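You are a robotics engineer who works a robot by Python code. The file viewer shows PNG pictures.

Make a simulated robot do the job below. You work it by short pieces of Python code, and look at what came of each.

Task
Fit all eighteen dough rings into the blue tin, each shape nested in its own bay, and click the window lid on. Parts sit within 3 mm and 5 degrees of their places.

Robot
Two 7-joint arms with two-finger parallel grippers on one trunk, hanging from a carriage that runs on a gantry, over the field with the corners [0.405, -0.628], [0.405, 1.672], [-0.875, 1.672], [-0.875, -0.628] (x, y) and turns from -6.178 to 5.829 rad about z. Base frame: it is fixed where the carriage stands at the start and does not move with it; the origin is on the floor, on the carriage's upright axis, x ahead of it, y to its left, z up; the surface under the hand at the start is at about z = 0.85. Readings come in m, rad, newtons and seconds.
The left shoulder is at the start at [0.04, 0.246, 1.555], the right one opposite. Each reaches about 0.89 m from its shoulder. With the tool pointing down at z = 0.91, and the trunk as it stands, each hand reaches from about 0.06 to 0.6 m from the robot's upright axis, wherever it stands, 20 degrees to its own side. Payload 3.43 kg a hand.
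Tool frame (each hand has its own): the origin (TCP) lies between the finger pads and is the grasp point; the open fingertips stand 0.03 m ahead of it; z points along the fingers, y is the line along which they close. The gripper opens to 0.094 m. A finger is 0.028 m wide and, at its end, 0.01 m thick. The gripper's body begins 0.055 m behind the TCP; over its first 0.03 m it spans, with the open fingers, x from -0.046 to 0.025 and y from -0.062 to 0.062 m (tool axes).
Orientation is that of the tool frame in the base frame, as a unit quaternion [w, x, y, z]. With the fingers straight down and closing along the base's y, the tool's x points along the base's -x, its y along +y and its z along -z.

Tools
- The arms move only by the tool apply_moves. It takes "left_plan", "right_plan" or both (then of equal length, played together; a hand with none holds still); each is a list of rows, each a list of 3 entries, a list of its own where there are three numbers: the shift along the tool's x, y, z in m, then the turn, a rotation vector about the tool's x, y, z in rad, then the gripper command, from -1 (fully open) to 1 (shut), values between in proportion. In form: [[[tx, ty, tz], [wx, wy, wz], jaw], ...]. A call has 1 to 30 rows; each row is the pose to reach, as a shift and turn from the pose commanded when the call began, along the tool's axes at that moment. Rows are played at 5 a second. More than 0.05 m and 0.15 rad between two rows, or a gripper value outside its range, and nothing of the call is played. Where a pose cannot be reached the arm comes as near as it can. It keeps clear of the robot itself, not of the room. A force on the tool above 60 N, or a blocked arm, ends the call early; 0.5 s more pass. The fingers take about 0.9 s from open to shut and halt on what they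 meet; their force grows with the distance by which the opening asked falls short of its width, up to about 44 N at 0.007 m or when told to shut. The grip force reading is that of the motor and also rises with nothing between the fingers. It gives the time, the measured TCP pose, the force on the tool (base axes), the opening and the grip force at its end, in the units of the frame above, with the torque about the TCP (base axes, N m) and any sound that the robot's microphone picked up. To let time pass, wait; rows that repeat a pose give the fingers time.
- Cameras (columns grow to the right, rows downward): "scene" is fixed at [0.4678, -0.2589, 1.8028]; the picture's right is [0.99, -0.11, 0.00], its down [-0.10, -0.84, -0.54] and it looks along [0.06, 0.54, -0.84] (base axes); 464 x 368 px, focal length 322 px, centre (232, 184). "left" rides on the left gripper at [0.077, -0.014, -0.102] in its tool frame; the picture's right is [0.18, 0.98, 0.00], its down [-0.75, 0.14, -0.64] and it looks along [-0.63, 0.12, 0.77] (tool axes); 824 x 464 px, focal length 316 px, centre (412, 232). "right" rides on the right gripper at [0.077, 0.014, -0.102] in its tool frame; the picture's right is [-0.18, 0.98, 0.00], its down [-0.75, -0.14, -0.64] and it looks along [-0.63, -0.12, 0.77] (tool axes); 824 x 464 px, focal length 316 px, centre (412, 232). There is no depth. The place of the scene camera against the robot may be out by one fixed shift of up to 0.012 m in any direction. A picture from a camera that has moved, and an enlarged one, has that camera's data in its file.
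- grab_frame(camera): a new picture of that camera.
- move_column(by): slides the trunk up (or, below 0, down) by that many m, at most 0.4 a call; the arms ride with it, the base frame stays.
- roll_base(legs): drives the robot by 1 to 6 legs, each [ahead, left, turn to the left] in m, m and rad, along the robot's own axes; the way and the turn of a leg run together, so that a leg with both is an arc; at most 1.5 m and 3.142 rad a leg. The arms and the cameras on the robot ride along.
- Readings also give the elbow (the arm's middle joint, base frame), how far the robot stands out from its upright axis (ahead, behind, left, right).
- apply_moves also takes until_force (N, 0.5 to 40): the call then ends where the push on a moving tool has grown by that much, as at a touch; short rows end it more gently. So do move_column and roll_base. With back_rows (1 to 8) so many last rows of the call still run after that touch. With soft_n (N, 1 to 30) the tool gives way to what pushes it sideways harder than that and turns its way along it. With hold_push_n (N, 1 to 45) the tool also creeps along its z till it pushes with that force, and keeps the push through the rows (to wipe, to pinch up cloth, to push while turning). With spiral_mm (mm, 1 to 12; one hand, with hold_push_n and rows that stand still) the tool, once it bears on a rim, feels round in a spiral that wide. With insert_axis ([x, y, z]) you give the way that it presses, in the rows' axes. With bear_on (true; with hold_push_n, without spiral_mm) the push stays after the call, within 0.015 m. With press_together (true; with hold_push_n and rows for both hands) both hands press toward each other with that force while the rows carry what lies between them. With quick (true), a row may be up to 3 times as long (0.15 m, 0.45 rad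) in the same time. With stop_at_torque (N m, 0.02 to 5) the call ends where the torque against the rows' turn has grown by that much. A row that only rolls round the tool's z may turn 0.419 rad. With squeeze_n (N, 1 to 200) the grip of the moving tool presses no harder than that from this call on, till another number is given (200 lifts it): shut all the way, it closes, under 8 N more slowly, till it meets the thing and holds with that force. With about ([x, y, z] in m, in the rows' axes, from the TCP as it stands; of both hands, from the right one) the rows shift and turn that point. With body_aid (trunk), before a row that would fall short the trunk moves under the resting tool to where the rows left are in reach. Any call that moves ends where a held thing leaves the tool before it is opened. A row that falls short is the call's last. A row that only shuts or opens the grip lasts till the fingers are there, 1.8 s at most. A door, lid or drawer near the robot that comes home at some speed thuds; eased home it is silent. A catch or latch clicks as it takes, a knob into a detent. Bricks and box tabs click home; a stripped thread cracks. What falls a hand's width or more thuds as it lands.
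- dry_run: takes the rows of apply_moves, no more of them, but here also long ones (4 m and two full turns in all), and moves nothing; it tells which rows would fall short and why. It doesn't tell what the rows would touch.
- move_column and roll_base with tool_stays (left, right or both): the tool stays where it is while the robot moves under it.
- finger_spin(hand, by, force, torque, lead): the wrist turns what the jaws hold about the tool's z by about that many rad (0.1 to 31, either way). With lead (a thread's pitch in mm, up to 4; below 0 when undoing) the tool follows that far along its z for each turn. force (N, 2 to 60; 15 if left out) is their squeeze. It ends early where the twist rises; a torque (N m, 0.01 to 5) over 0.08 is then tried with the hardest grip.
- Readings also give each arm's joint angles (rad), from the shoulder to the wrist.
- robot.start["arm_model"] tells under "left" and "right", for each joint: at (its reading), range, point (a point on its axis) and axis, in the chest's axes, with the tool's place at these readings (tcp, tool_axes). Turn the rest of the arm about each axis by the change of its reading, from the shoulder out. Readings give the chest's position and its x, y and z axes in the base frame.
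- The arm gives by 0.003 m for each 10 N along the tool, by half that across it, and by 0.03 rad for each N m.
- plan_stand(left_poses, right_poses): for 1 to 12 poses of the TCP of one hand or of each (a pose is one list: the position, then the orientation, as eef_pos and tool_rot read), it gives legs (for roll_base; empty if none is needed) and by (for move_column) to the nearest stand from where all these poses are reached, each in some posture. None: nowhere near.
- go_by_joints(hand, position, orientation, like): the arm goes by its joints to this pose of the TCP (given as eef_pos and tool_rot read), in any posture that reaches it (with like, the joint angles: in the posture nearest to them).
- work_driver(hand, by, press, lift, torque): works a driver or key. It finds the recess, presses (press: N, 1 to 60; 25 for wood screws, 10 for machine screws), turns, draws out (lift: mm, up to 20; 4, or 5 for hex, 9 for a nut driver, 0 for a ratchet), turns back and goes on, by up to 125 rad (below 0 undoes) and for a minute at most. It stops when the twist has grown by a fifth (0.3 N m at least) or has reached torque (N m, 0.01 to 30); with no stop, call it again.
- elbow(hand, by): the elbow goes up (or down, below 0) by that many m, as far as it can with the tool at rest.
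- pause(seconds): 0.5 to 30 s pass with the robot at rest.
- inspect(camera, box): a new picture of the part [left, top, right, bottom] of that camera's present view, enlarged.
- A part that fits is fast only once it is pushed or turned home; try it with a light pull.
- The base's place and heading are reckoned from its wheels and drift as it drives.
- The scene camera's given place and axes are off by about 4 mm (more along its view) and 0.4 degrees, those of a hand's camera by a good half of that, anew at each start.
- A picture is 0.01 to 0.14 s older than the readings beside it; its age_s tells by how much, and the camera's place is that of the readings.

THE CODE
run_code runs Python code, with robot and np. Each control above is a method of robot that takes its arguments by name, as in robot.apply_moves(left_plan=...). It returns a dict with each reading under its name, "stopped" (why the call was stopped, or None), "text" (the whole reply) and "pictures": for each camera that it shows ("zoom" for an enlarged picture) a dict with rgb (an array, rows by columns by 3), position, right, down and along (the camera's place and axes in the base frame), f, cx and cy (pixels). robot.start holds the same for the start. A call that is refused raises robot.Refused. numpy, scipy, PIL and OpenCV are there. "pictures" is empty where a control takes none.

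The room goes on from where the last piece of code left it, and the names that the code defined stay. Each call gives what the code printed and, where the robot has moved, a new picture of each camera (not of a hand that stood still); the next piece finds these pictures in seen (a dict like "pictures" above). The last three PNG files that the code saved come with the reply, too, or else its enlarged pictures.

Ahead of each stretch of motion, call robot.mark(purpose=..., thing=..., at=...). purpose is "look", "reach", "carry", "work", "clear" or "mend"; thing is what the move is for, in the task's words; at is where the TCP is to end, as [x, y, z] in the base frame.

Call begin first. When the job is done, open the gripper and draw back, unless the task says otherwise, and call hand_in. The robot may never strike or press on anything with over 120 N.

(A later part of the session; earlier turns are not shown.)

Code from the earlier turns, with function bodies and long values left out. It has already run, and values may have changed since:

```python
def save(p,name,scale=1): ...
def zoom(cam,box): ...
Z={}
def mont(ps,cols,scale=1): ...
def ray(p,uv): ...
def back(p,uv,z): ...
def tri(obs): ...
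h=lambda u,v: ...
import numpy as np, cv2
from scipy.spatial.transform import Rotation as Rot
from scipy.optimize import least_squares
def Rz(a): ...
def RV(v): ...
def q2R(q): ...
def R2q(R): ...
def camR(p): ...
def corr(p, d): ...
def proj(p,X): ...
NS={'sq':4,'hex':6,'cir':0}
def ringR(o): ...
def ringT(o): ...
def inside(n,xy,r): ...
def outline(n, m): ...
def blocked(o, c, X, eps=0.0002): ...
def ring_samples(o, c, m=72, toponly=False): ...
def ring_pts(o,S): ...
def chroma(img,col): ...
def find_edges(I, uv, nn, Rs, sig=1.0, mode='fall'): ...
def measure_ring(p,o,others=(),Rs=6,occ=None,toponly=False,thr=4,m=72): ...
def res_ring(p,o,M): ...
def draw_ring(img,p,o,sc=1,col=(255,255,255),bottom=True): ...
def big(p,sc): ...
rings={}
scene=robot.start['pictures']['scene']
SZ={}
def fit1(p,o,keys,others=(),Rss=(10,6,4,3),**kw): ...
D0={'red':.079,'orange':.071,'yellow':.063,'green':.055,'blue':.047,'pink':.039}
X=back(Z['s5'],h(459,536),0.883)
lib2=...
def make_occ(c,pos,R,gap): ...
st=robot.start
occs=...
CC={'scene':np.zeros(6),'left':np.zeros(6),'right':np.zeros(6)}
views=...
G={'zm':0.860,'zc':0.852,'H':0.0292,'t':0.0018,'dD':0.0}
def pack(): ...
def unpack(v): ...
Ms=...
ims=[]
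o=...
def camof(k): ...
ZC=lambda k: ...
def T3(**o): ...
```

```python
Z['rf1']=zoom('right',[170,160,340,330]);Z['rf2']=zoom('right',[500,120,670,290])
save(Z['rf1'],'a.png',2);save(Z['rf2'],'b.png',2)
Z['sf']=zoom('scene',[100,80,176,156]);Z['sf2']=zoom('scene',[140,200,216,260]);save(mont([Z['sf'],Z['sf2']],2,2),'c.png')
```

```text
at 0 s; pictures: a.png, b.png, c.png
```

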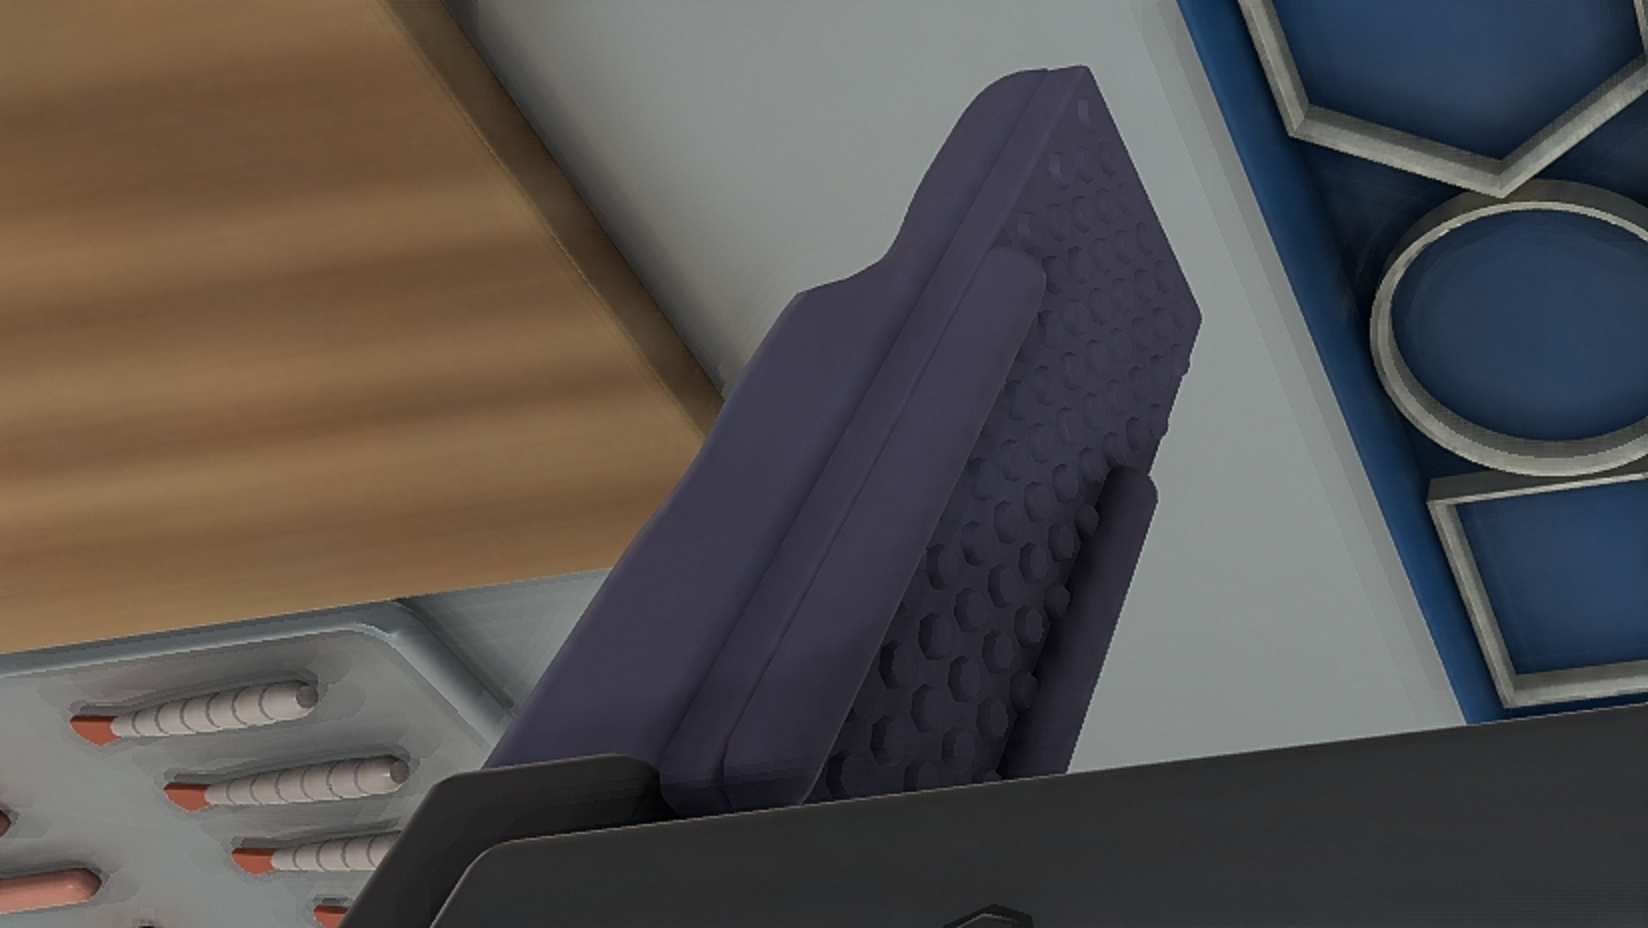

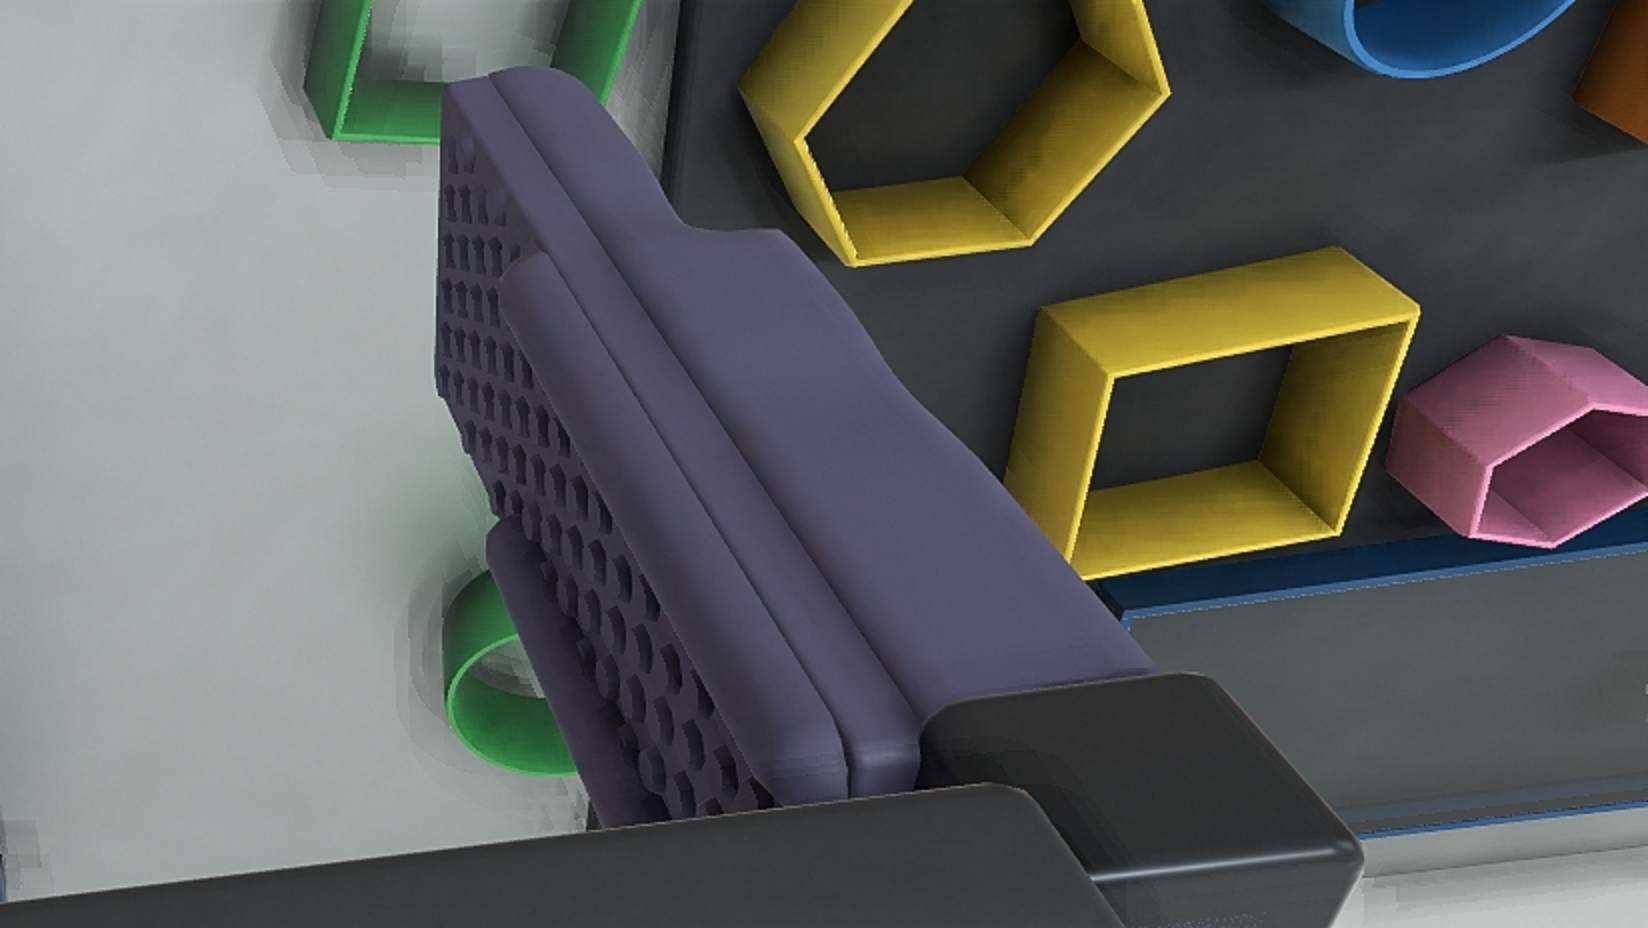

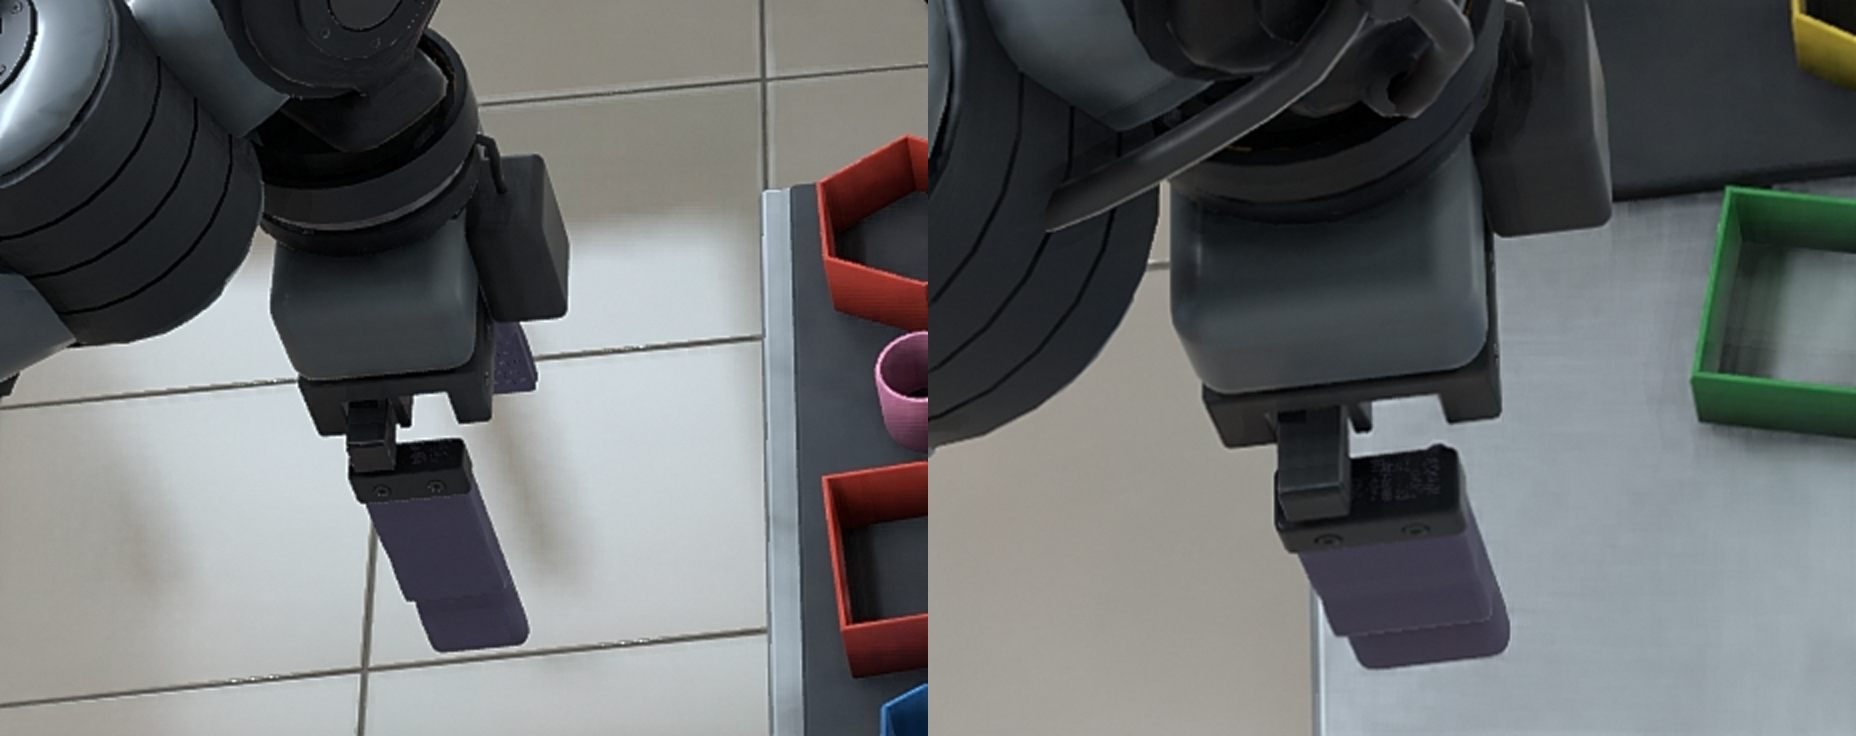

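```python
pos=np.array(st['right_eef_pos']);Rt=q2R(st['right_tool_rot'])
def tool_pt(p,uv,xt):
    c=(p['position']-pos)@Rt;d=ray(p,uv)@Rt;return c+d*(xt-c[0])/d[0]
for k,pts in {'rf1':[(1087,66),(1047,69),(1010,73),(975,97),(935,165),(905,222),(885,260),(797,295),(730,385),(665,505),(490,760),(1000,245),(1044,265)],'rf2':[(445,84),(490,74),(545,67),(590,90),(645,160),(675,212),(700,230),(780,230),(850,305),(900,385),(1150,665),(545,255),(503,272)]}.items():
    print(k)
    for u in pts: print(u,(tool_pt(ZC(k),h(*u),0.014)*1000).round(1),(tool_pt(Z[k],h(*u),0.014)*1000).round(1))
for k,u in(('rf1',(1201,321)),('rf2',(436,390))): print((tool_pt(ZC(k),h(*u),-0.014)*1000).round(1),(tool_pt(Z[k],h(*u),-0.014)*1000).round(1))
```

```text
rf1
(1087, 66) [ 14.  -46.8  28.4] [ 14.  -49.1  28.1]
(1047, 69) [ 14.  -50.6  29.1] [ 14.  -52.9  28.8]
(1010, 73) [ 14.  -54.1  29.6] [ 14.  -56.4  29.3]
(975, 97) [ 14.  -56.2  26.2] [ 14.  -58.5  25.9]
(935, 165) [ 14.  -56.1  15.7] [ 14.  -58.4  15.3]
(905, 222) [ 14.  -55.7   7.6] [ 14.  -58.    7.2]
(885, 260) [ 14.  -55.4   2.7] [ 14.  -57.7   2.2]
(797, 295) [ 14.  -61.2  -0.2] [ 14.  -63.5  -0.7]
(730, 385) [ 14.  -61.9 -10.2] [ 14.  -64.2 -10.8]
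(665, 505) [ 14.  -60.9 -22.2] [ 14.  -63.1 -22.8]
(490, 760) [ 14.  -61.5 -41.9] [ 14.  -63.8 -42.7]
(1000, 245) [ 14.  -46.3   2.2] [ 14.  -48.5   1.7]
(1044, 265) [ 14.  -41.8  -1.4] [ 14.  -44.   -1.9]
rf2
(445, 84) [14.  48.6 28.4] [14.  46.9 27.8]
(490, 74) [14.  52.1 28.8] [14.  50.4 28.2]
(545, 67) [14.  56.2 28.4] [14.  54.4 27.7]
(590, 90) [14.  58.  23.3] [14.  56.2 22.6]
(645, 160) [14.  58.1 11.5] [14.  56.3 10.8]
(675, 212) [14.  57.5  3.9] [14.  55.8  3.2]
(700, 230) [14.  58.1  1.2] [14.  56.4  0.5]
(780, 230) [14.  62.5 -0.4] [14.  60.8 -1.1]
(850, 305) [14.  62.8 -9.9] [ 14.   61.1 -10.7]
(900, 385) [ 14.   62.  -18.5] [ 14.   60.3 -19.3]
(1150, 665) [ 14.   62.6 -42.1] [ 14.   60.9 -42.9]
(545, 255) [14.  48.3  1.2] [14.  46.6  0.5]
(503, 272) [14.  45.3 -0.1] [14.  43.5 -0.8]
[-14.  -47.5  29.1] [-14.  -49.7  28.6]
[-14.   48.4  27.7] [-14.   46.5  27. ]
at 0 s; pictures: none, as the robot has not moved
```

```python
# green rings on the counter
o=rings['green_sq'];o.update(x=.4583,y=.1868,z=.8528,yaw=np.radians(-13.6))
o=rings['green_cir'];o.update(x=.646,y=.2155,z=.858,tx=.21,ty=0.02)
AM=st['arm_model']
def fk(side,q):
    m=AM[side];R=np.eye(3);t=np.zeros(3);pts=[];axs=[]
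    for i in range(7):
        a=np.array(m['axis'][i]);a/=np.linalg.norm(a);p=np.array(m['point'][i])
        pts.append(R@p+t);axs.append(R@a)
        Ri=RV(a*(q[i]-m['at'][i]));t=R@(p-Ri@p)+t;R=R@Ri
    return R@np.array(m['tcp'])+t,R@np.array(m['tool_axes']).T,np.array(pts),np.array(axs)
R0=np.diag([-1.,1,-1])
def Rtool(psi): return Rz(psi)@R0
def ik(side,p,R,q0):
    rg=np.array(AM[side]['range']);mid=rg.mean(1);hw=(rg[:,1]-rg[:,0])/2;q=np.array(q0,float)
    for it in range(60):
        x,Rc,pts,axs=fk(side,q);e=np.r_[p-x,.3*Rot.from_matrix(R@Rc.T).as_rotvec()]
        J=np.vstack([np.cross(axs,x-pts).T,.3*axs.T]);Ji=J.T@np.linalg.inv(J@J.T+1e-4*np.eye(6))
        g=-((q-mid)/hw)**5*.3*(it<45)
        dq=Ji@e+(np.eye(7)-Ji@J)@g;dq*=min(1,.3/abs(dq).max());q=np.clip(q+dq,rg[:,0],rg[:,1])
    return q,np.linalg.norm(e),np.minimum(q-rg[:,0],rg[:,1]-q),pts
def poly(o):
    n=NS[o['shape']]
    if n==0: a=np.arange(48)*np.pi/24;P=np.stack([np.cos(a),np.sin(a)],1)
    else: P=outline(n,n*12)[0];a=(np.arange(n)+.5)*2*np.pi/n;P=np.vstack([P,np.stack([np.cos(a),np.sin(a)],1)/np.cos(np.pi/n)])
    return (P*o['D']/2)@Rz(o['yaw'])[:2,:2].T+[o['x'],o['y']]
def finger_clear(c,psi,gap,pts,th=.010):
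    L=(pts-c)@Rz(psi)[:2,:2]
    dx=abs(L[:,0])-.014;dy=abs(abs(L[:,1])-gap/2-th/2)-th/2
    return (np.hypot(np.maximum(dx,0),np.maximum(dy,0))+np.minimum(np.maximum(dx,dy),0)).min()
lidpts=np.array([[x,y] for x in np.linspace(.652,.758,12) for y in np.linspace(.355,.668,32)])
for n,o in rings.items():
    pts=np.vstack([poly(q) for m,q in rings.items() if m!=n]+[lidpts])
    if o['shape']=='cir': c=np.radians([-90,-60,-30,0,30,60,90])
    else: c=[o['yaw']+np.pi/2+k*2*np.pi/NS[o['shape']] for k in range(-6,6)];c=[a for a in c if abs(a)<1.8]
    print(n,[(int(round(np.degrees(a))),int(1000*finger_clear(np.array([o['x'],o['y']]),a,o['D']+.012,pts))) for a in c])
q0=st['right_joint angles']
tests=[(.394,.736,.91),(.493,.749,.91),(.7275,.707,.91),(.6475,.739,.91),(.705,.512,.91),(.393,.37,.91),(.393,.46,.97),(.393,.555,.97),(.476,.004,.90),(.668,.003,.90),(.668,.003,.97),(.476,.004,.97)]
for bx,by,bz in [(.15,.62,1.45),(.18,.62,1.45),(.18,.6,1.5),(.2,.6,1.556),(.15,.6,1.40),(.18,.55,1.45)]:
    out=[]
    for t in tests:
        q,e,mg,pts=ik('right',np.array(t)-[bx,by,bz],Rtool(0),q0);out.append((round(e*1000),round(mg.min(),2),int(mg.argmin()),round(q[3],1),round(q[6],1)))
    print((bx,by,bz),' '.join(str(tuple(float(a) for a in x)) for x in out))
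```

```text
red_hex [(-88, 14), (-28, 17), (32, 20), (92, 14)]
green_hex [(-92, 14), (-32, 18), (28, 15), (88, 14)]
orange_hex [(-91, 27), (-31, 21), (29, 19), (89, 27)]
pink_cir [(-90, 27), (-60, 22), (-30, 7), (0, 8), (30, 9), (60, 18), (90, 27)]
red_sq [(-86, 51), (4, 11), (94, 51)]
yellow_cir [(-90, 7), (-60, 21), (-30, 27), (0, 23), (30, 20), (60, 6), (90, 7)]
blue_sq [(-87, 12), (3, -1), (93, 12)]
red_cir [(-90, 4), (-60, 5), (-30, 20), (0, 43), (30, 21), (60, 5), (90, 4)]
blue_hex [(-93, 22), (-33, 14), (27, 12), (87, 22)]
orange_sq [(-91, 22), (-1, 16), (89, 22)]
orange_cir [(-90, 7), (-60, 11), (-30, 16), (0, 11), (30, 16), (60, 9), (90, 7)]
blue_cir [(-90, 7), (-60, 7), (-30, 14), (0, 10), (30, 12), (60, 6), (90, 7)]
pink_hex [(-50, 4), (10, 10), (70, 2)]
yellow_sq [(-86, 14), (4, 10), (94, 14)]
pink_sq [(-82, 7), (8, 8), (98, 7)]
yellow_hex [(-93, 35), (-33, 20), (27, 14), (87, 35)]
green_sq [(-14, 18), (76, 50)]
green_cir [(-90, 61), (-60, 41), (-30, 27), (0, 27), (30, 29), (60, 48), (90, 61)]
(0.15, 0.62, 1.45) (0.0, 0.34, 1.0, 1.5, 0.9) (0.0, 0.19, 1.0, 1.3, 0.9) (58.0, 0.02, 1.0, 0.4, 0.5) (0.0, 0.04, 1.0, 0.6, 1.1) (0.0, 0.31, 1.0, 1.0, 0.5) (0.0, 0.43, 3.0, 2.1, -0.3) (0.0, 0.28, 5.0, 2.2, 0.2) (0.0, 0.24, 5.0, 2.1, 0.6) (0.0, 0.45, 5.0, 1.3, -1.0) (1.0, 0.14, 3.0, 0.2, -0.7) (0.0, 0.5, 5.0, 0.8, -0.6) (0.0, 0.26, 5.0, 1.5, -1.0)
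(0.18, 0.62, 1.45) (0.0, 0.38, 1.0, 1.6, 1.0) (0.0, 0.23, 1.0, 1.4, 0.9) (15.0, 0.0, 1.0, 0.3, 0.7) (0.0, 0.08, 1.0, 0.8, 1.1) (0.0, 0.32, 1.0, 1.2, 0.4) (0.0, 0.38, 3.0, 2.1, -0.4) (0.0, 0.24, 3.0, 2.3, 0.2) (0.0, 0.26, 5.0, 2.2, 0.7) (0.0, 0.44, 5.0, 1.4, -1.1) (0.0, 0.61, 3.0, 0.6, -0.6) (0.0, 0.43, 5.0, 1.0, -0.7) (0.0, 0.24, 5.0, 1.6, -1.1)
(0.18, 0.6, 1.5) (0.0, 0.31, 1.0, 1.4, 1.0) (0.0, 0.17, 1.0, 1.1, 1.1) (80.0, 0.04, 1.0, 0.4, 0.6) (55.0, 0.0, 1.0, 0.4, 0.9) (0.0, 0.33, 1.0, 0.9, 0.6) (0.0, 0.48, 1.0, 2.0, 0.2) (0.0, 0.4, 3.0, 2.1, 0.3) (0.0, 0.39, 5.0, 2.0, 0.7) (0.0, 0.53, 1.0, 1.3, -0.8) (0.0, 0.28, 3.0, 0.3, -0.7) (0.0, 0.56, 5.0, 0.9, -0.6) (0.0, 0.37, 5.0, 1.5, -1.1)
(0.2, 0.6, 1.556) (0.0, 0.29, 1.0, 1.2, 1.2) (0.0, 0.16, 1.0, 0.9, 1.2) (82.0, 0.06, 1.0, 0.4, 0.6) (122.0, 0.0, 1.0, 0.4, 0.8) (0.0, 0.35, 1.0, 0.7, 0.7) (0.0, 0.59, 0.0, 1.8, 0.6) (0.0, 0.54, 3.0, 2.0, 0.5) (0.0, 0.55, 5.0, 1.9, 0.7) (0.0, 0.6, 1.0, 1.1, -0.6) (25.0, 0.3, 3.0, 0.3, -0.7) (0.0, 0.65, 3.0, 0.7, -0.6) (0.0, 0.49, 1.0, 1.4, -1.0)
(0.15, 0.6, 1.4) (0.0, 0.26, 5.0, 1.6, 0.9) (0.0, 0.15, 1.0, 1.4, 0.8) (89.0, 0.0, 1.0, 0.2, 0.6) (0.0, 0.01, 1.0, 0.7, 1.1) (0.0, 0.27, 1.0, 1.2, 0.3) (0.0, 0.29, 3.0, 2.2, -0.2) (0.0, 0.13, 5.0, 2.3, 0.4) (0.0, 0.08, 5.0, 2.2, 0.7) (0.0, 0.3, 5.0, 1.5, -1.0) (0.0, 0.53, 5.0, 0.8, -0.6) (0.0, 0.32, 5.0, 1.0, -0.7) (0.0, 0.11, 5.0, 1.7, -1.0)
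(0.18, 0.55, 1.45) (0.0, 0.2, 1.0, 1.4, 1.1) (0.0, 0.06, 1.0, 1.1, 1.1) (145.0, 0.0, 1.0, 0.4, 0.7) (112.0, 0.0, 1.0, 0.4, 1.0) (0.0, 0.26, 1.0, 1.1, 0.6) (0.0, 0.4, 3.0, 2.1, 0.1) (0.0, 0.27, 5.0, 2.2, 0.6) (0.0, 0.22, 5.0, 2.0, 0.9) (0.0, 0.41, 1.0, 1.6, -1.0) (0.0, 0.56, 5.0, 1.0, -0.5) (0.0, 0.35, 5.0, 1.2, -0.6) (0.0, 0.21, 5.0, 1.8, -1.1)
at 0 s; pictures: none, as the robot has not moved
```

```python
import itertools,time
tests=[(.394,.736,.908),(.7275,.707,.908),(.7275,.707,.96),(.6475,.739,.908),(.393,.37,.908),(.393,.37,.97),(.393,.46,.97),(.393,.555,.97),(.476,.004,.90),(.668,.003,.90),(.476,.004,.97)]
res=[];t0=time.time()
for bx,by,hd,bz in itertools.product([.12,.16],[.54,.58,.62],[20,30,40],[1.46,1.51,1.556]):
    Rb=Rz(np.radians(hd));w=[]
    for t in tests:
        q,e,mg,pts=ik('right',Rb.T@(np.array(t)-[bx,by,bz]),Rb.T@Rtool(0),[.3,.3,-.3,1.6,0,-1.5,0])
        mg[3]=min(mg[3],q[3]-.4)
        w.append((mg[:6].min()-e*50,t,int(mg[:6].argmin())))
    res.append((min(w),bx,by,hd,bz))
res.sort(key=lambda r:-r[0][0])
for r in res[:12]: print(r)
print(time.time()-t0)
```

```text
((np.float64(0.2314671304173718), (0.393, 0.37, 0.97), 0), 0.12, 0.54, 40, 1.51)
((np.float64(0.20385328757150664), (0.393, 0.37, 0.97), 0), 0.16, 0.54, 30, 1.51)
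((np.float64(0.19614705620736492), (0.393, 0.37, 0.97), 0), 0.16, 0.58, 30, 1.51)
((np.float64(0.16933542791439982), (0.393, 0.37, 0.97), 3), 0.12, 0.58, 30, 1.46)
((np.float64(0.16793696203828004), (0.393, 0.37, 0.97), 3), 0.16, 0.62, 20, 1.46)
((np.float64(0.16598200753319683), (0.393, 0.37, 0.97), 3), 0.12, 0.54, 30, 1.46)
((np.float64(0.1585015339134676), (0.393, 0.37, 0.97), 3), 0.16, 0.58, 20, 1.46)
((np.float64(0.12709132954841906), (0.393, 0.37, 0.97), 3), 0.16, 0.54, 30, 1.46)
((np.float64(0.1238445590193939), (0.393, 0.37, 0.97), 0), 0.16, 0.54, 40, 1.556)
((np.float64(0.1103510729773623), (0.668, 0.003, 0.9), 3), 0.16, 0.62, 30, 1.51)
((np.float64(0.09996076760100861), (0.7275, 0.707, 0.908), 3), 0.16, 0.54, 20, 1.46)
((np.float64(0.07258554015338183), (0.393, 0.37, 0.908), 0), 0.16, 0.54, 40, 1.46)
16.45577096939087
at 0 s; pictures: none, as the robot has not moved
```

```python
print(back(scene,np.array([187,80.]),0),back(scene,np.array([125,38.]),0))
LOG=[]
def rd(r,side='right'):
    global last
    last=r;LOG.append({k:v for k,v in r.items() if k!='pictures'})
    return np.array(r[side+'_eef_pos']),q2R(r[side+'_tool_rot'])
robot.mark(purpose='reach',thing='pink round dough ring',at=[0.42,0.83,1.075])
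r=robot.roll_base(legs=[[0.14,0.56,0],[0,0,np.radians(33)]]);print(r['text'])
r=robot.move_column(by=-0.046);print(r['text']);rd(r)
```

```text
[0.341  1.9586 0.    ] [-0.2139  2.6152  0.    ]
time: 4.7
left_eef_pos: [0.1414, 1.0601, 1.1035]
left_tool_rot: [0.001, -0.283, 0.959, -0.001]
left_wrist_force: [0.1, 0.8, -0.8]
left_torque: [0.05, -0.02, 0.01]
left_finger_gap: 0.0939
left_grip_force: 0.1
left_joint angles: [-0.279, -0.08, 0.515, 2.136, 0.246, -1.862, -0.752]
left_elbow: [-0.0094, 0.7426, 1.2193]
right_eef_pos: [0.4227, 0.8312, 1.118]
right_tool_rot: [0.0, -0.284, 0.959, -0.001]
right_wrist_force: [0.6, 0.6, 0.3]
right_torque: [-0.03, 0.0, -0.01]
right_finger_gap: 0.0941
right_grip_force: 0.2
right_joint angles: [0.213, -0.15, -0.791, 1.604, 0.161, -1.864, 0.646]
right_elbow: [0.3435, 0.4874, 1.2361]
trunk travel left (down, up): [-0.708, 0.073]
robot x, y, heading: [0.1388, 0.5581, 0.575]
stands out: [0.439, 0.103, 0.483, 0.311]
chest position: [0.1392, 0.5594, 1.5556]
chest axes: [[0.8395, 0.5433, -0.0002], [-0.5433, 0.8395, 0.0002], [0.0002, -0.0001, 1.0]]
time: 5.9
left_eef_pos: [0.1411, 1.0604, 1.0582]
left_tool_rot: [0.0, -0.284, 0.959, 0.001]
left_wrist_force: [0.7, 0.1, -1.2]
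left_torque: [-0.01, 0.01, 0.01]
left_finger_gap: 0.0939
left_grip_force: 0.0
left_joint angles: [-0.279, -0.08, 0.515, 2.136, 0.243, -1.862, -0.749]
left_elbow: [-0.0101, 0.743, 1.1772]
right_eef_pos: [0.4239, 0.8302, 1.0727]
right_tool_rot: [0.0, -0.283, 0.959, 0.0]
right_wrist_force: [-0.5, -0.2, 0.1]
right_torque: [0.02, 0.02, 0.01]
right_finger_gap: 0.0941
right_grip_force: 0.1
right_joint angles: [0.211, -0.148, -0.791, 1.604, 0.168, -1.862, 0.641]
right_elbow: [0.3458, 0.4861, 1.1889]
trunk travel left (down, up): [-0.662, 0.119]
robot x, y, heading: [0.1388, 0.5581, 0.576]
stands out: [0.439, 0.103, 0.483, 0.311]
chest position: [0.1398, 0.5601, 1.5101]
chest axes: [[0.8391, 0.544, 0.0], [-0.544, 0.8391, 0.0], [0.0, 0.0, 1.0]]
at 6 s; pictures: scene, right, left
```

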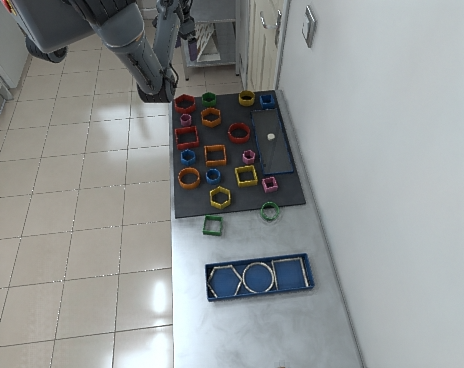

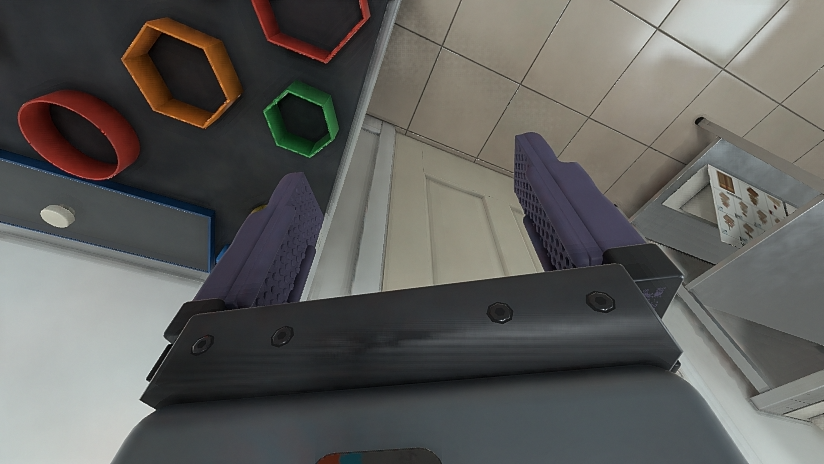

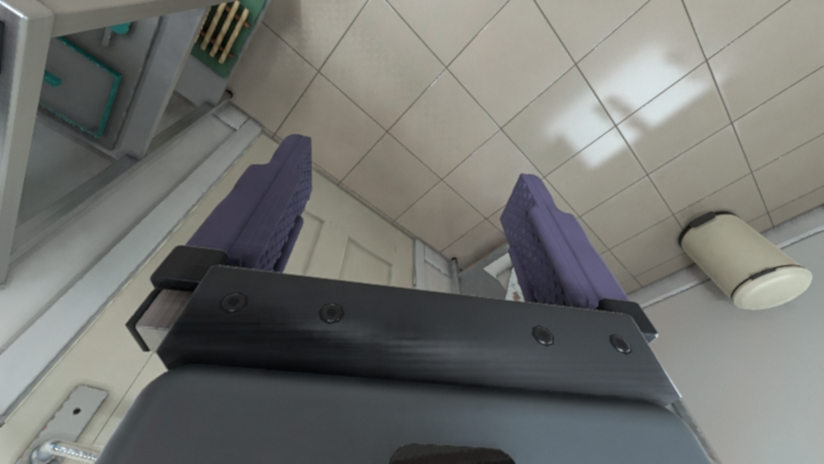

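```python
MOUNT=np.array([0.077,0.014,-0.102])
p0=st['pictures']['right']
g=robot.grab_frame(camera='right');print(g['text']);p=g['pictures']['right']
print(p['position'],seen['right']['position'],p['right'],p['down'],p['along'])
RM=R0.T@camR(p0);print(RM)
Rt=camR(p)@RM.T;print(p['position']-Rt@MOUNT,Rot.from_matrix(Rt@R0.T).as_rotvec())
A=zoom('right',[690,140,824,270]);B=zoom('right',[0,0,400,225]);C_=zoom('right',[0,130,270,290])
im=big(B,2)
for o in rings.values(): draw_ring(im,corr(B,CC['right']),o,2)
save(A,'a.png');save(im,'b.png');save(C_,'c.png',2)
```

```text
taken
[0.3497 0.8005 1.1757] [0.3497 0.8005 1.1757] [-0.3794  0.9252  0.0004] [0.7099 0.2908 0.6415] [ 0.5934  0.2437 -0.7671]
[[-0.1847 -0.7534 -0.6311]
 [ 0.9828 -0.1415 -0.1186]
 [ 0.     -0.6421  0.7666]]
[0.4218 0.8306 1.0736] [0.0004 0.0009 0.5749]
at 6 s; pictures: a.png, b.png, c.png
```

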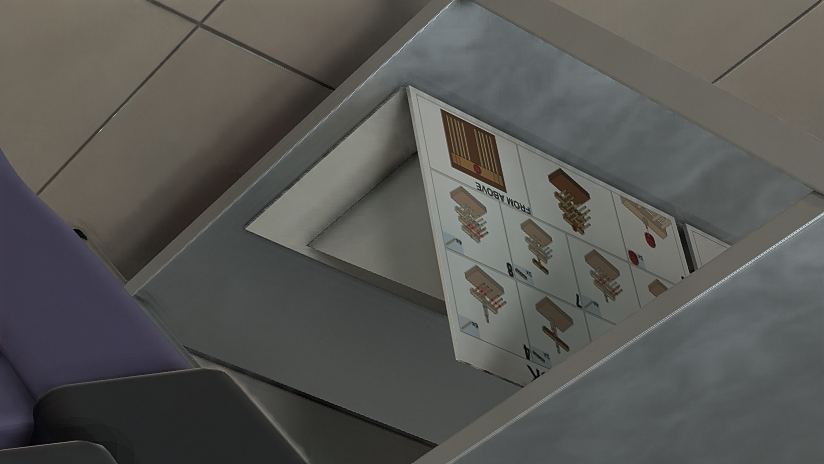

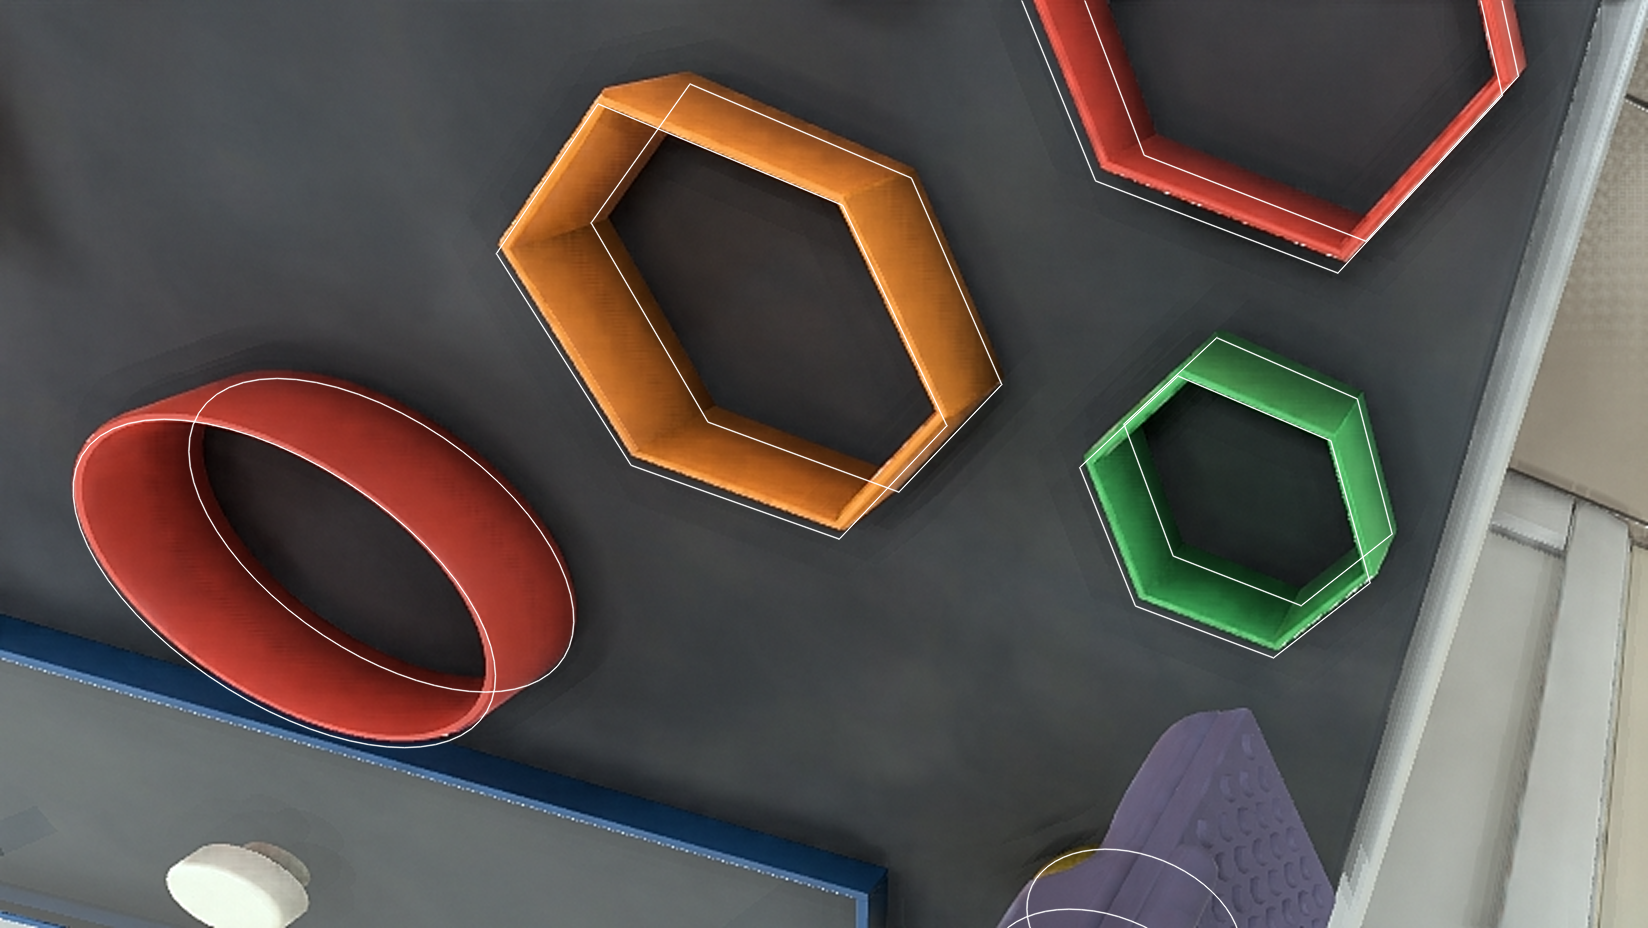

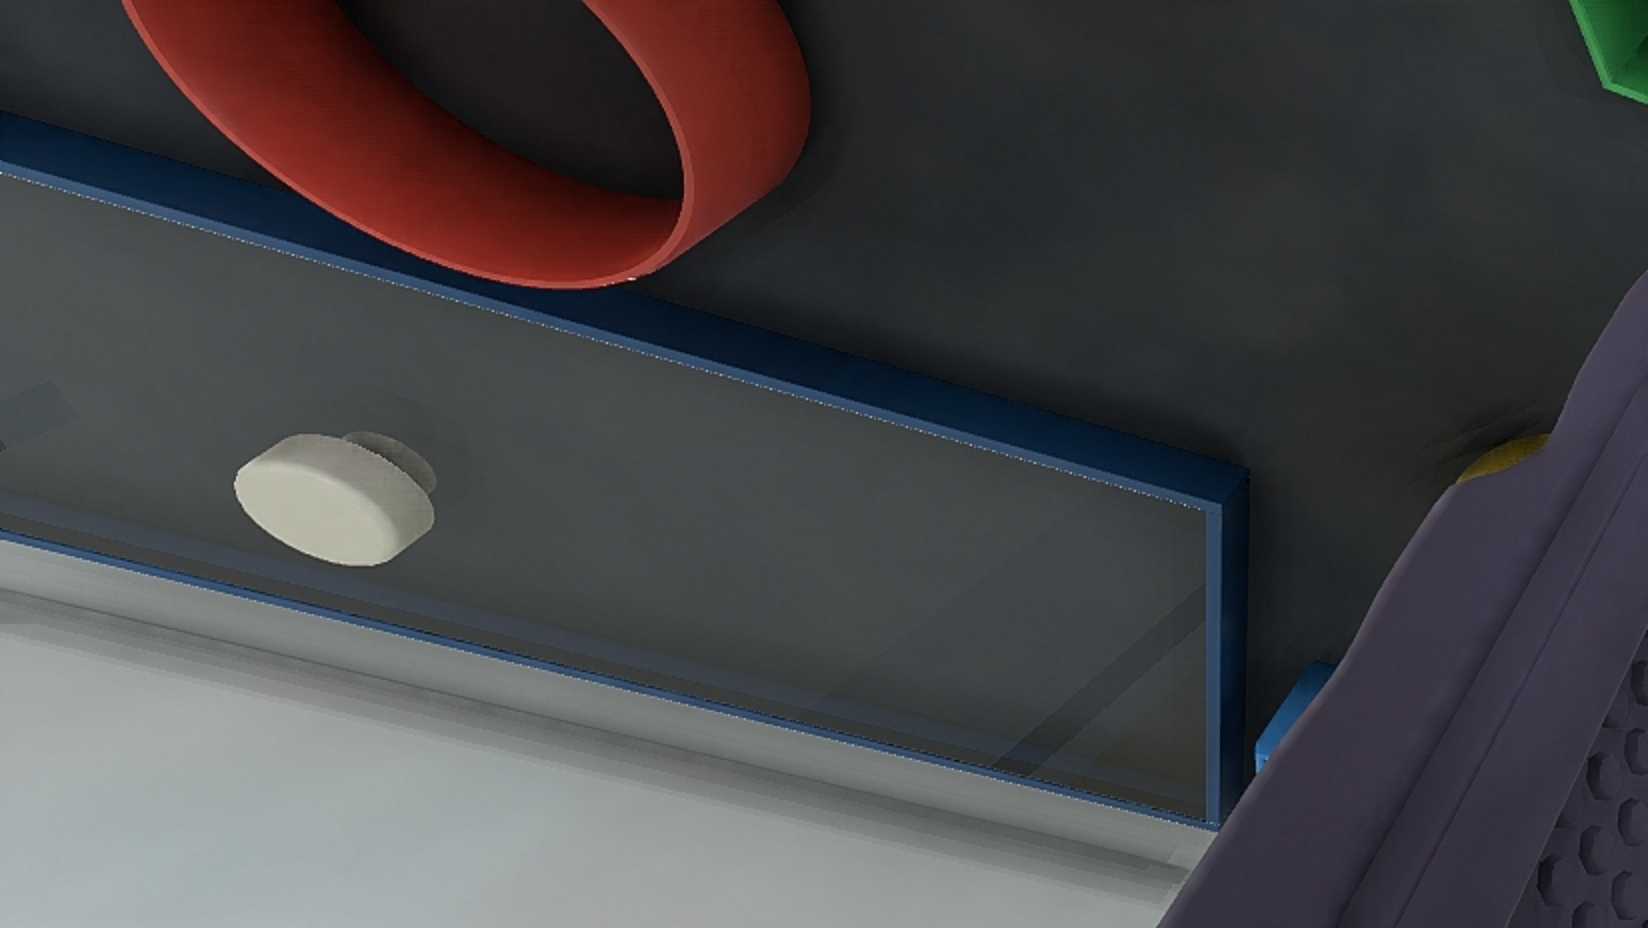

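```python
lib3=r'''
BAYS=('hex','cir','sq')
def bay_obj(T,s):
    c=Rz(T['yaw'])@[T['x'+s],0,0]
    return dict(shape=s,x=T['x']+c[0],y=T['y']+c[1],z=T['zf'],yaw=T['yaw']+(np.pi/6 if s=='hex' else 0),D=T['Do'],t=(T['Do']-T['Di'])/2,H=T['zb']-T['zf'],tx=0,ty=0)
def tin_blocked(T,c,X):
    R=Rz(T['yaw']);o=np.array([T['x'],T['y'],0]);cl=(c-o)@R;Xl=(X-o)@R
    s=(T['zt']-Xl[:,2])/(cl[2]-Xl[:,2]);P=Xl+s[:,None]*(cl-Xl)
    return (Xl[:,2]<T['zt']-1e-3)&((abs(P[:,0])>T['L']/2-T['tw']-.0012)|(abs(P[:,1])>T['W']/2-T['tw']-.0012))
def tin_samples(T,c):
    # rows: kind (0..2 bay, 3 tin), unit x,y, inner, tangent(3), into(3)
    rows=[]
    for k,s in enumerate(BAYS):
        o=bay_obj(T,s);P,N=outline(NS[s],72);R=ringR(o);cl=(c-ringT(o))@R;Rl=Rz(o['yaw']-T['yaw'])
        for inner in(0,1):
            r=o['D']/2-inner*o['t'];face=((cl[:2]-P*r)*N).sum(1)*(1-2*inner)
            for p,nn,f in zip(P,N,face):
                if (inner==0 and f<-.003) or (inner==1 and f>.01):
                    into=Rl@np.r_[-nn,0] if inner==0 else np.array([0,0,1.])
                    rows.append(np.r_[k,(Rl@np.r_[p,0])[:2],inner,Rl@[-nn[1],nn[0],0],into])
    cl=(c-[T['x'],T['y'],0])@Rz(T['yaw'])
    for nn,m in(((1,0),16),((-1,0),16),((0,1),50),((0,-1),50)):
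        nn=np.array(nn,float);t=np.array([-nn[1],nn[0]])
        for s in np.linspace(-1,1,m)*(.8 if m==16 else .93):
            p=nn+t*s;f=(cl[:2]-p*[T['L']/2,T['W']/2])@nn
            if f<-.005: rows.append(np.r_[3,p,0,t,0,-nn,0])
    return np.array(rows)
def tin_pts(T,S):
    k=S[:,0].astype(int);inn=S[:,3]>0
    r=np.where(inn,T['Di'],T['Do'])/2
    x=np.array([T['xhex'],T['xcir'],T['xsq'],0])[k]
    L=np.c_[x+S[:,1]*r,S[:,2]*r,np.where(inn,T['zf'],T['zb'])]
    w=k==3
    L[w]=np.c_[S[w,1]*T['L']/2,S[w,2]*T['W']/2,np.full(w.sum(),T['zt'])]
    return L@Rz(T['yaw']).T+[T['x'],T['y'],0]
def measure_tin(p,T,others=(),Rs=6,occ=None,thr=3):
    c=p['position'];S=tin_samples(T,c);X=tin_pts(T,S);R=Rz(T['yaw'])
    fr=(X-c)@p['along']>0.02;S=S[fr];X=X[fr]
    if len(S)==0: return None
    uv=proj(p,X);t=proj(p,X+S[:,4:7]@R.T*1e-4)-uv;t/=np.linalg.norm(t,axis=1,keepdims=True)
    nn=np.stack([t[:,1],-t[:,0]],1);into=proj(p,X+S[:,7:10]@R.T*1e-4)-uv
    nn*=-np.sign((nn*into).sum(1))[:,None]
    Hh,W=p['rgb'].shape[:2];ok=(uv[:,0]>4)&(uv[:,0]<W-4)&(uv[:,1]>4)&(uv[:,1]<Hh-4)
    CR=camR(p);dn=nn@CR[:,:2].T;Xo=X+dn*.0012;Xi=X-dn*.0012
    ok&=(S[:,0]==3)|~(tin_blocked(T,c,Xo)|tin_blocked(T,c,Xi))
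    d=Xo-c;Xb=Xo+d*((T['zf']-.001-Xo[:,2])/d[:,2])[:,None]
    for s in BAYS: ok&=(S[:,0]==3)|~blocked(bay_obj(T,s),c,Xb)
    for q in others:
        if abs(q['y']-T['y'])<.2: ok&=~(blocked(q,c,Xo)|blocked(q,c,Xi))
    if occ is not None: ok&=~(occ(Xo)|occ(Xi))
    if ok.sum()==0: return None
    S,uv,nn,X=S[ok],uv[ok],nn[ok],X[ok];cache=p.setdefault('cache',{})
    if 'r' not in cache: cache['r']=p['rgb'][...,0].astype(np.float32);cache['nr']=-cache['r']
    o1,g1=find_edges(cache['r'],uv,nn,Rs);o2,g2=find_edges(cache['nr'],uv,nn,Rs)
    w=S[:,0]==3;off=np.where(w,o2,o1);g=np.where(w,g2,g1);k=g>thr
    if k.sum()==0: return None
    return dict(S=S[k],uv=(uv+off[:,None]*nn)[k],nn=nn[k],g=g[k],mm=((X-c)@p['along']/p['f']*1000)[k])
def res_tin(p,T,M): return ((proj(p,tin_pts(T,M['S']))-M['uv'])*M['nn']).sum(1)
def draw_M(img,p,X,M,sc):
    for a,b in zip(proj(p,X),M['uv']):
        cv2.circle(img,tuple(np.round((b*sc-.5)*16).astype(int)),32,(255,0,0),-1,cv2.LINE_AA,4)
        cv2.circle(img,tuple(np.round((a*sc-.5)*16).astype(int)),20,(255,255,0),-1,cv2.LINE_AA,4)
def rob(r): return np.sign(r)*np.sqrt(np.log1p(r*r))
'''
open('lib3.py','w').write(lib3);exec(lib3)
tin=dict(x=.5745,y=.0038,yaw=-.007,L=.301,W=.098,tw=.003,zt=.892,zb=.8695,zf=.857,Do=.090,Di=.083,xhex=-.098,xcir=.001,xsq=.0935)
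tv=[('scene',Z['t1']),('scene',Z['t2']),('right',Z['rt1']),('right',Z['rt2']),('left',Z['lt'])]
keys=[k for k in tin if k!='tw']
for Rs in(8,5,3):
    Ms=[(corr(p,CC[c]),) for c,p in tv];Ms=[(pc[0],measure_tin(pc[0],tin,Rs=Rs,occ=occs.get(c))) for pc,(c,p) in zip(Ms,tv)]
    def f(v):
        T=dict(tin);T.update(zip(keys,v));return np.concatenate([rob(res_tin(p,T,M)/max(.6,Rs/4)) for p,M in Ms])
    r=least_squares(f,[tin[k] for k in keys],x_scale='jac');tin.update(zip(keys,r.x));print(len(r.fun),np.median(abs(r.fun)))
print({k:round(v*1000,1) for k,v in tin.items()})
ims=[]
for p,M in Ms:
    im=big(p,2);draw_M(im,p,tin_pts(tin,M['S']),M,2);ims.append(im)
save(np.hstack(ims[:2]),'a.png');save(np.vstack(ims[2:4]),'b.png');save(ims[4],'c.png')
```

```text
639 0.0470345888068082
650 0.06620270369498846
650 0.10723220906562808
{'x': np.float64(574.8), 'y': np.float64(4.2), 'yaw': np.float64(-7.5), 'L': np.float64(303.4), 'W': np.float64(99.6), 'tw': 3.0, 'zt': np.float64(891.6), 'zb': np.float64(869.6), 'zf': np.float64(859.8), 'Do': np.float64(90.5), 'Di': np.float64(82.4), 'xhex': np.float64(-98.7), 'xcir': np.float64(0.1), 'xsq': np.float64(92.8)}
at 6 s; pictures: a.png, b.png, c.png
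```

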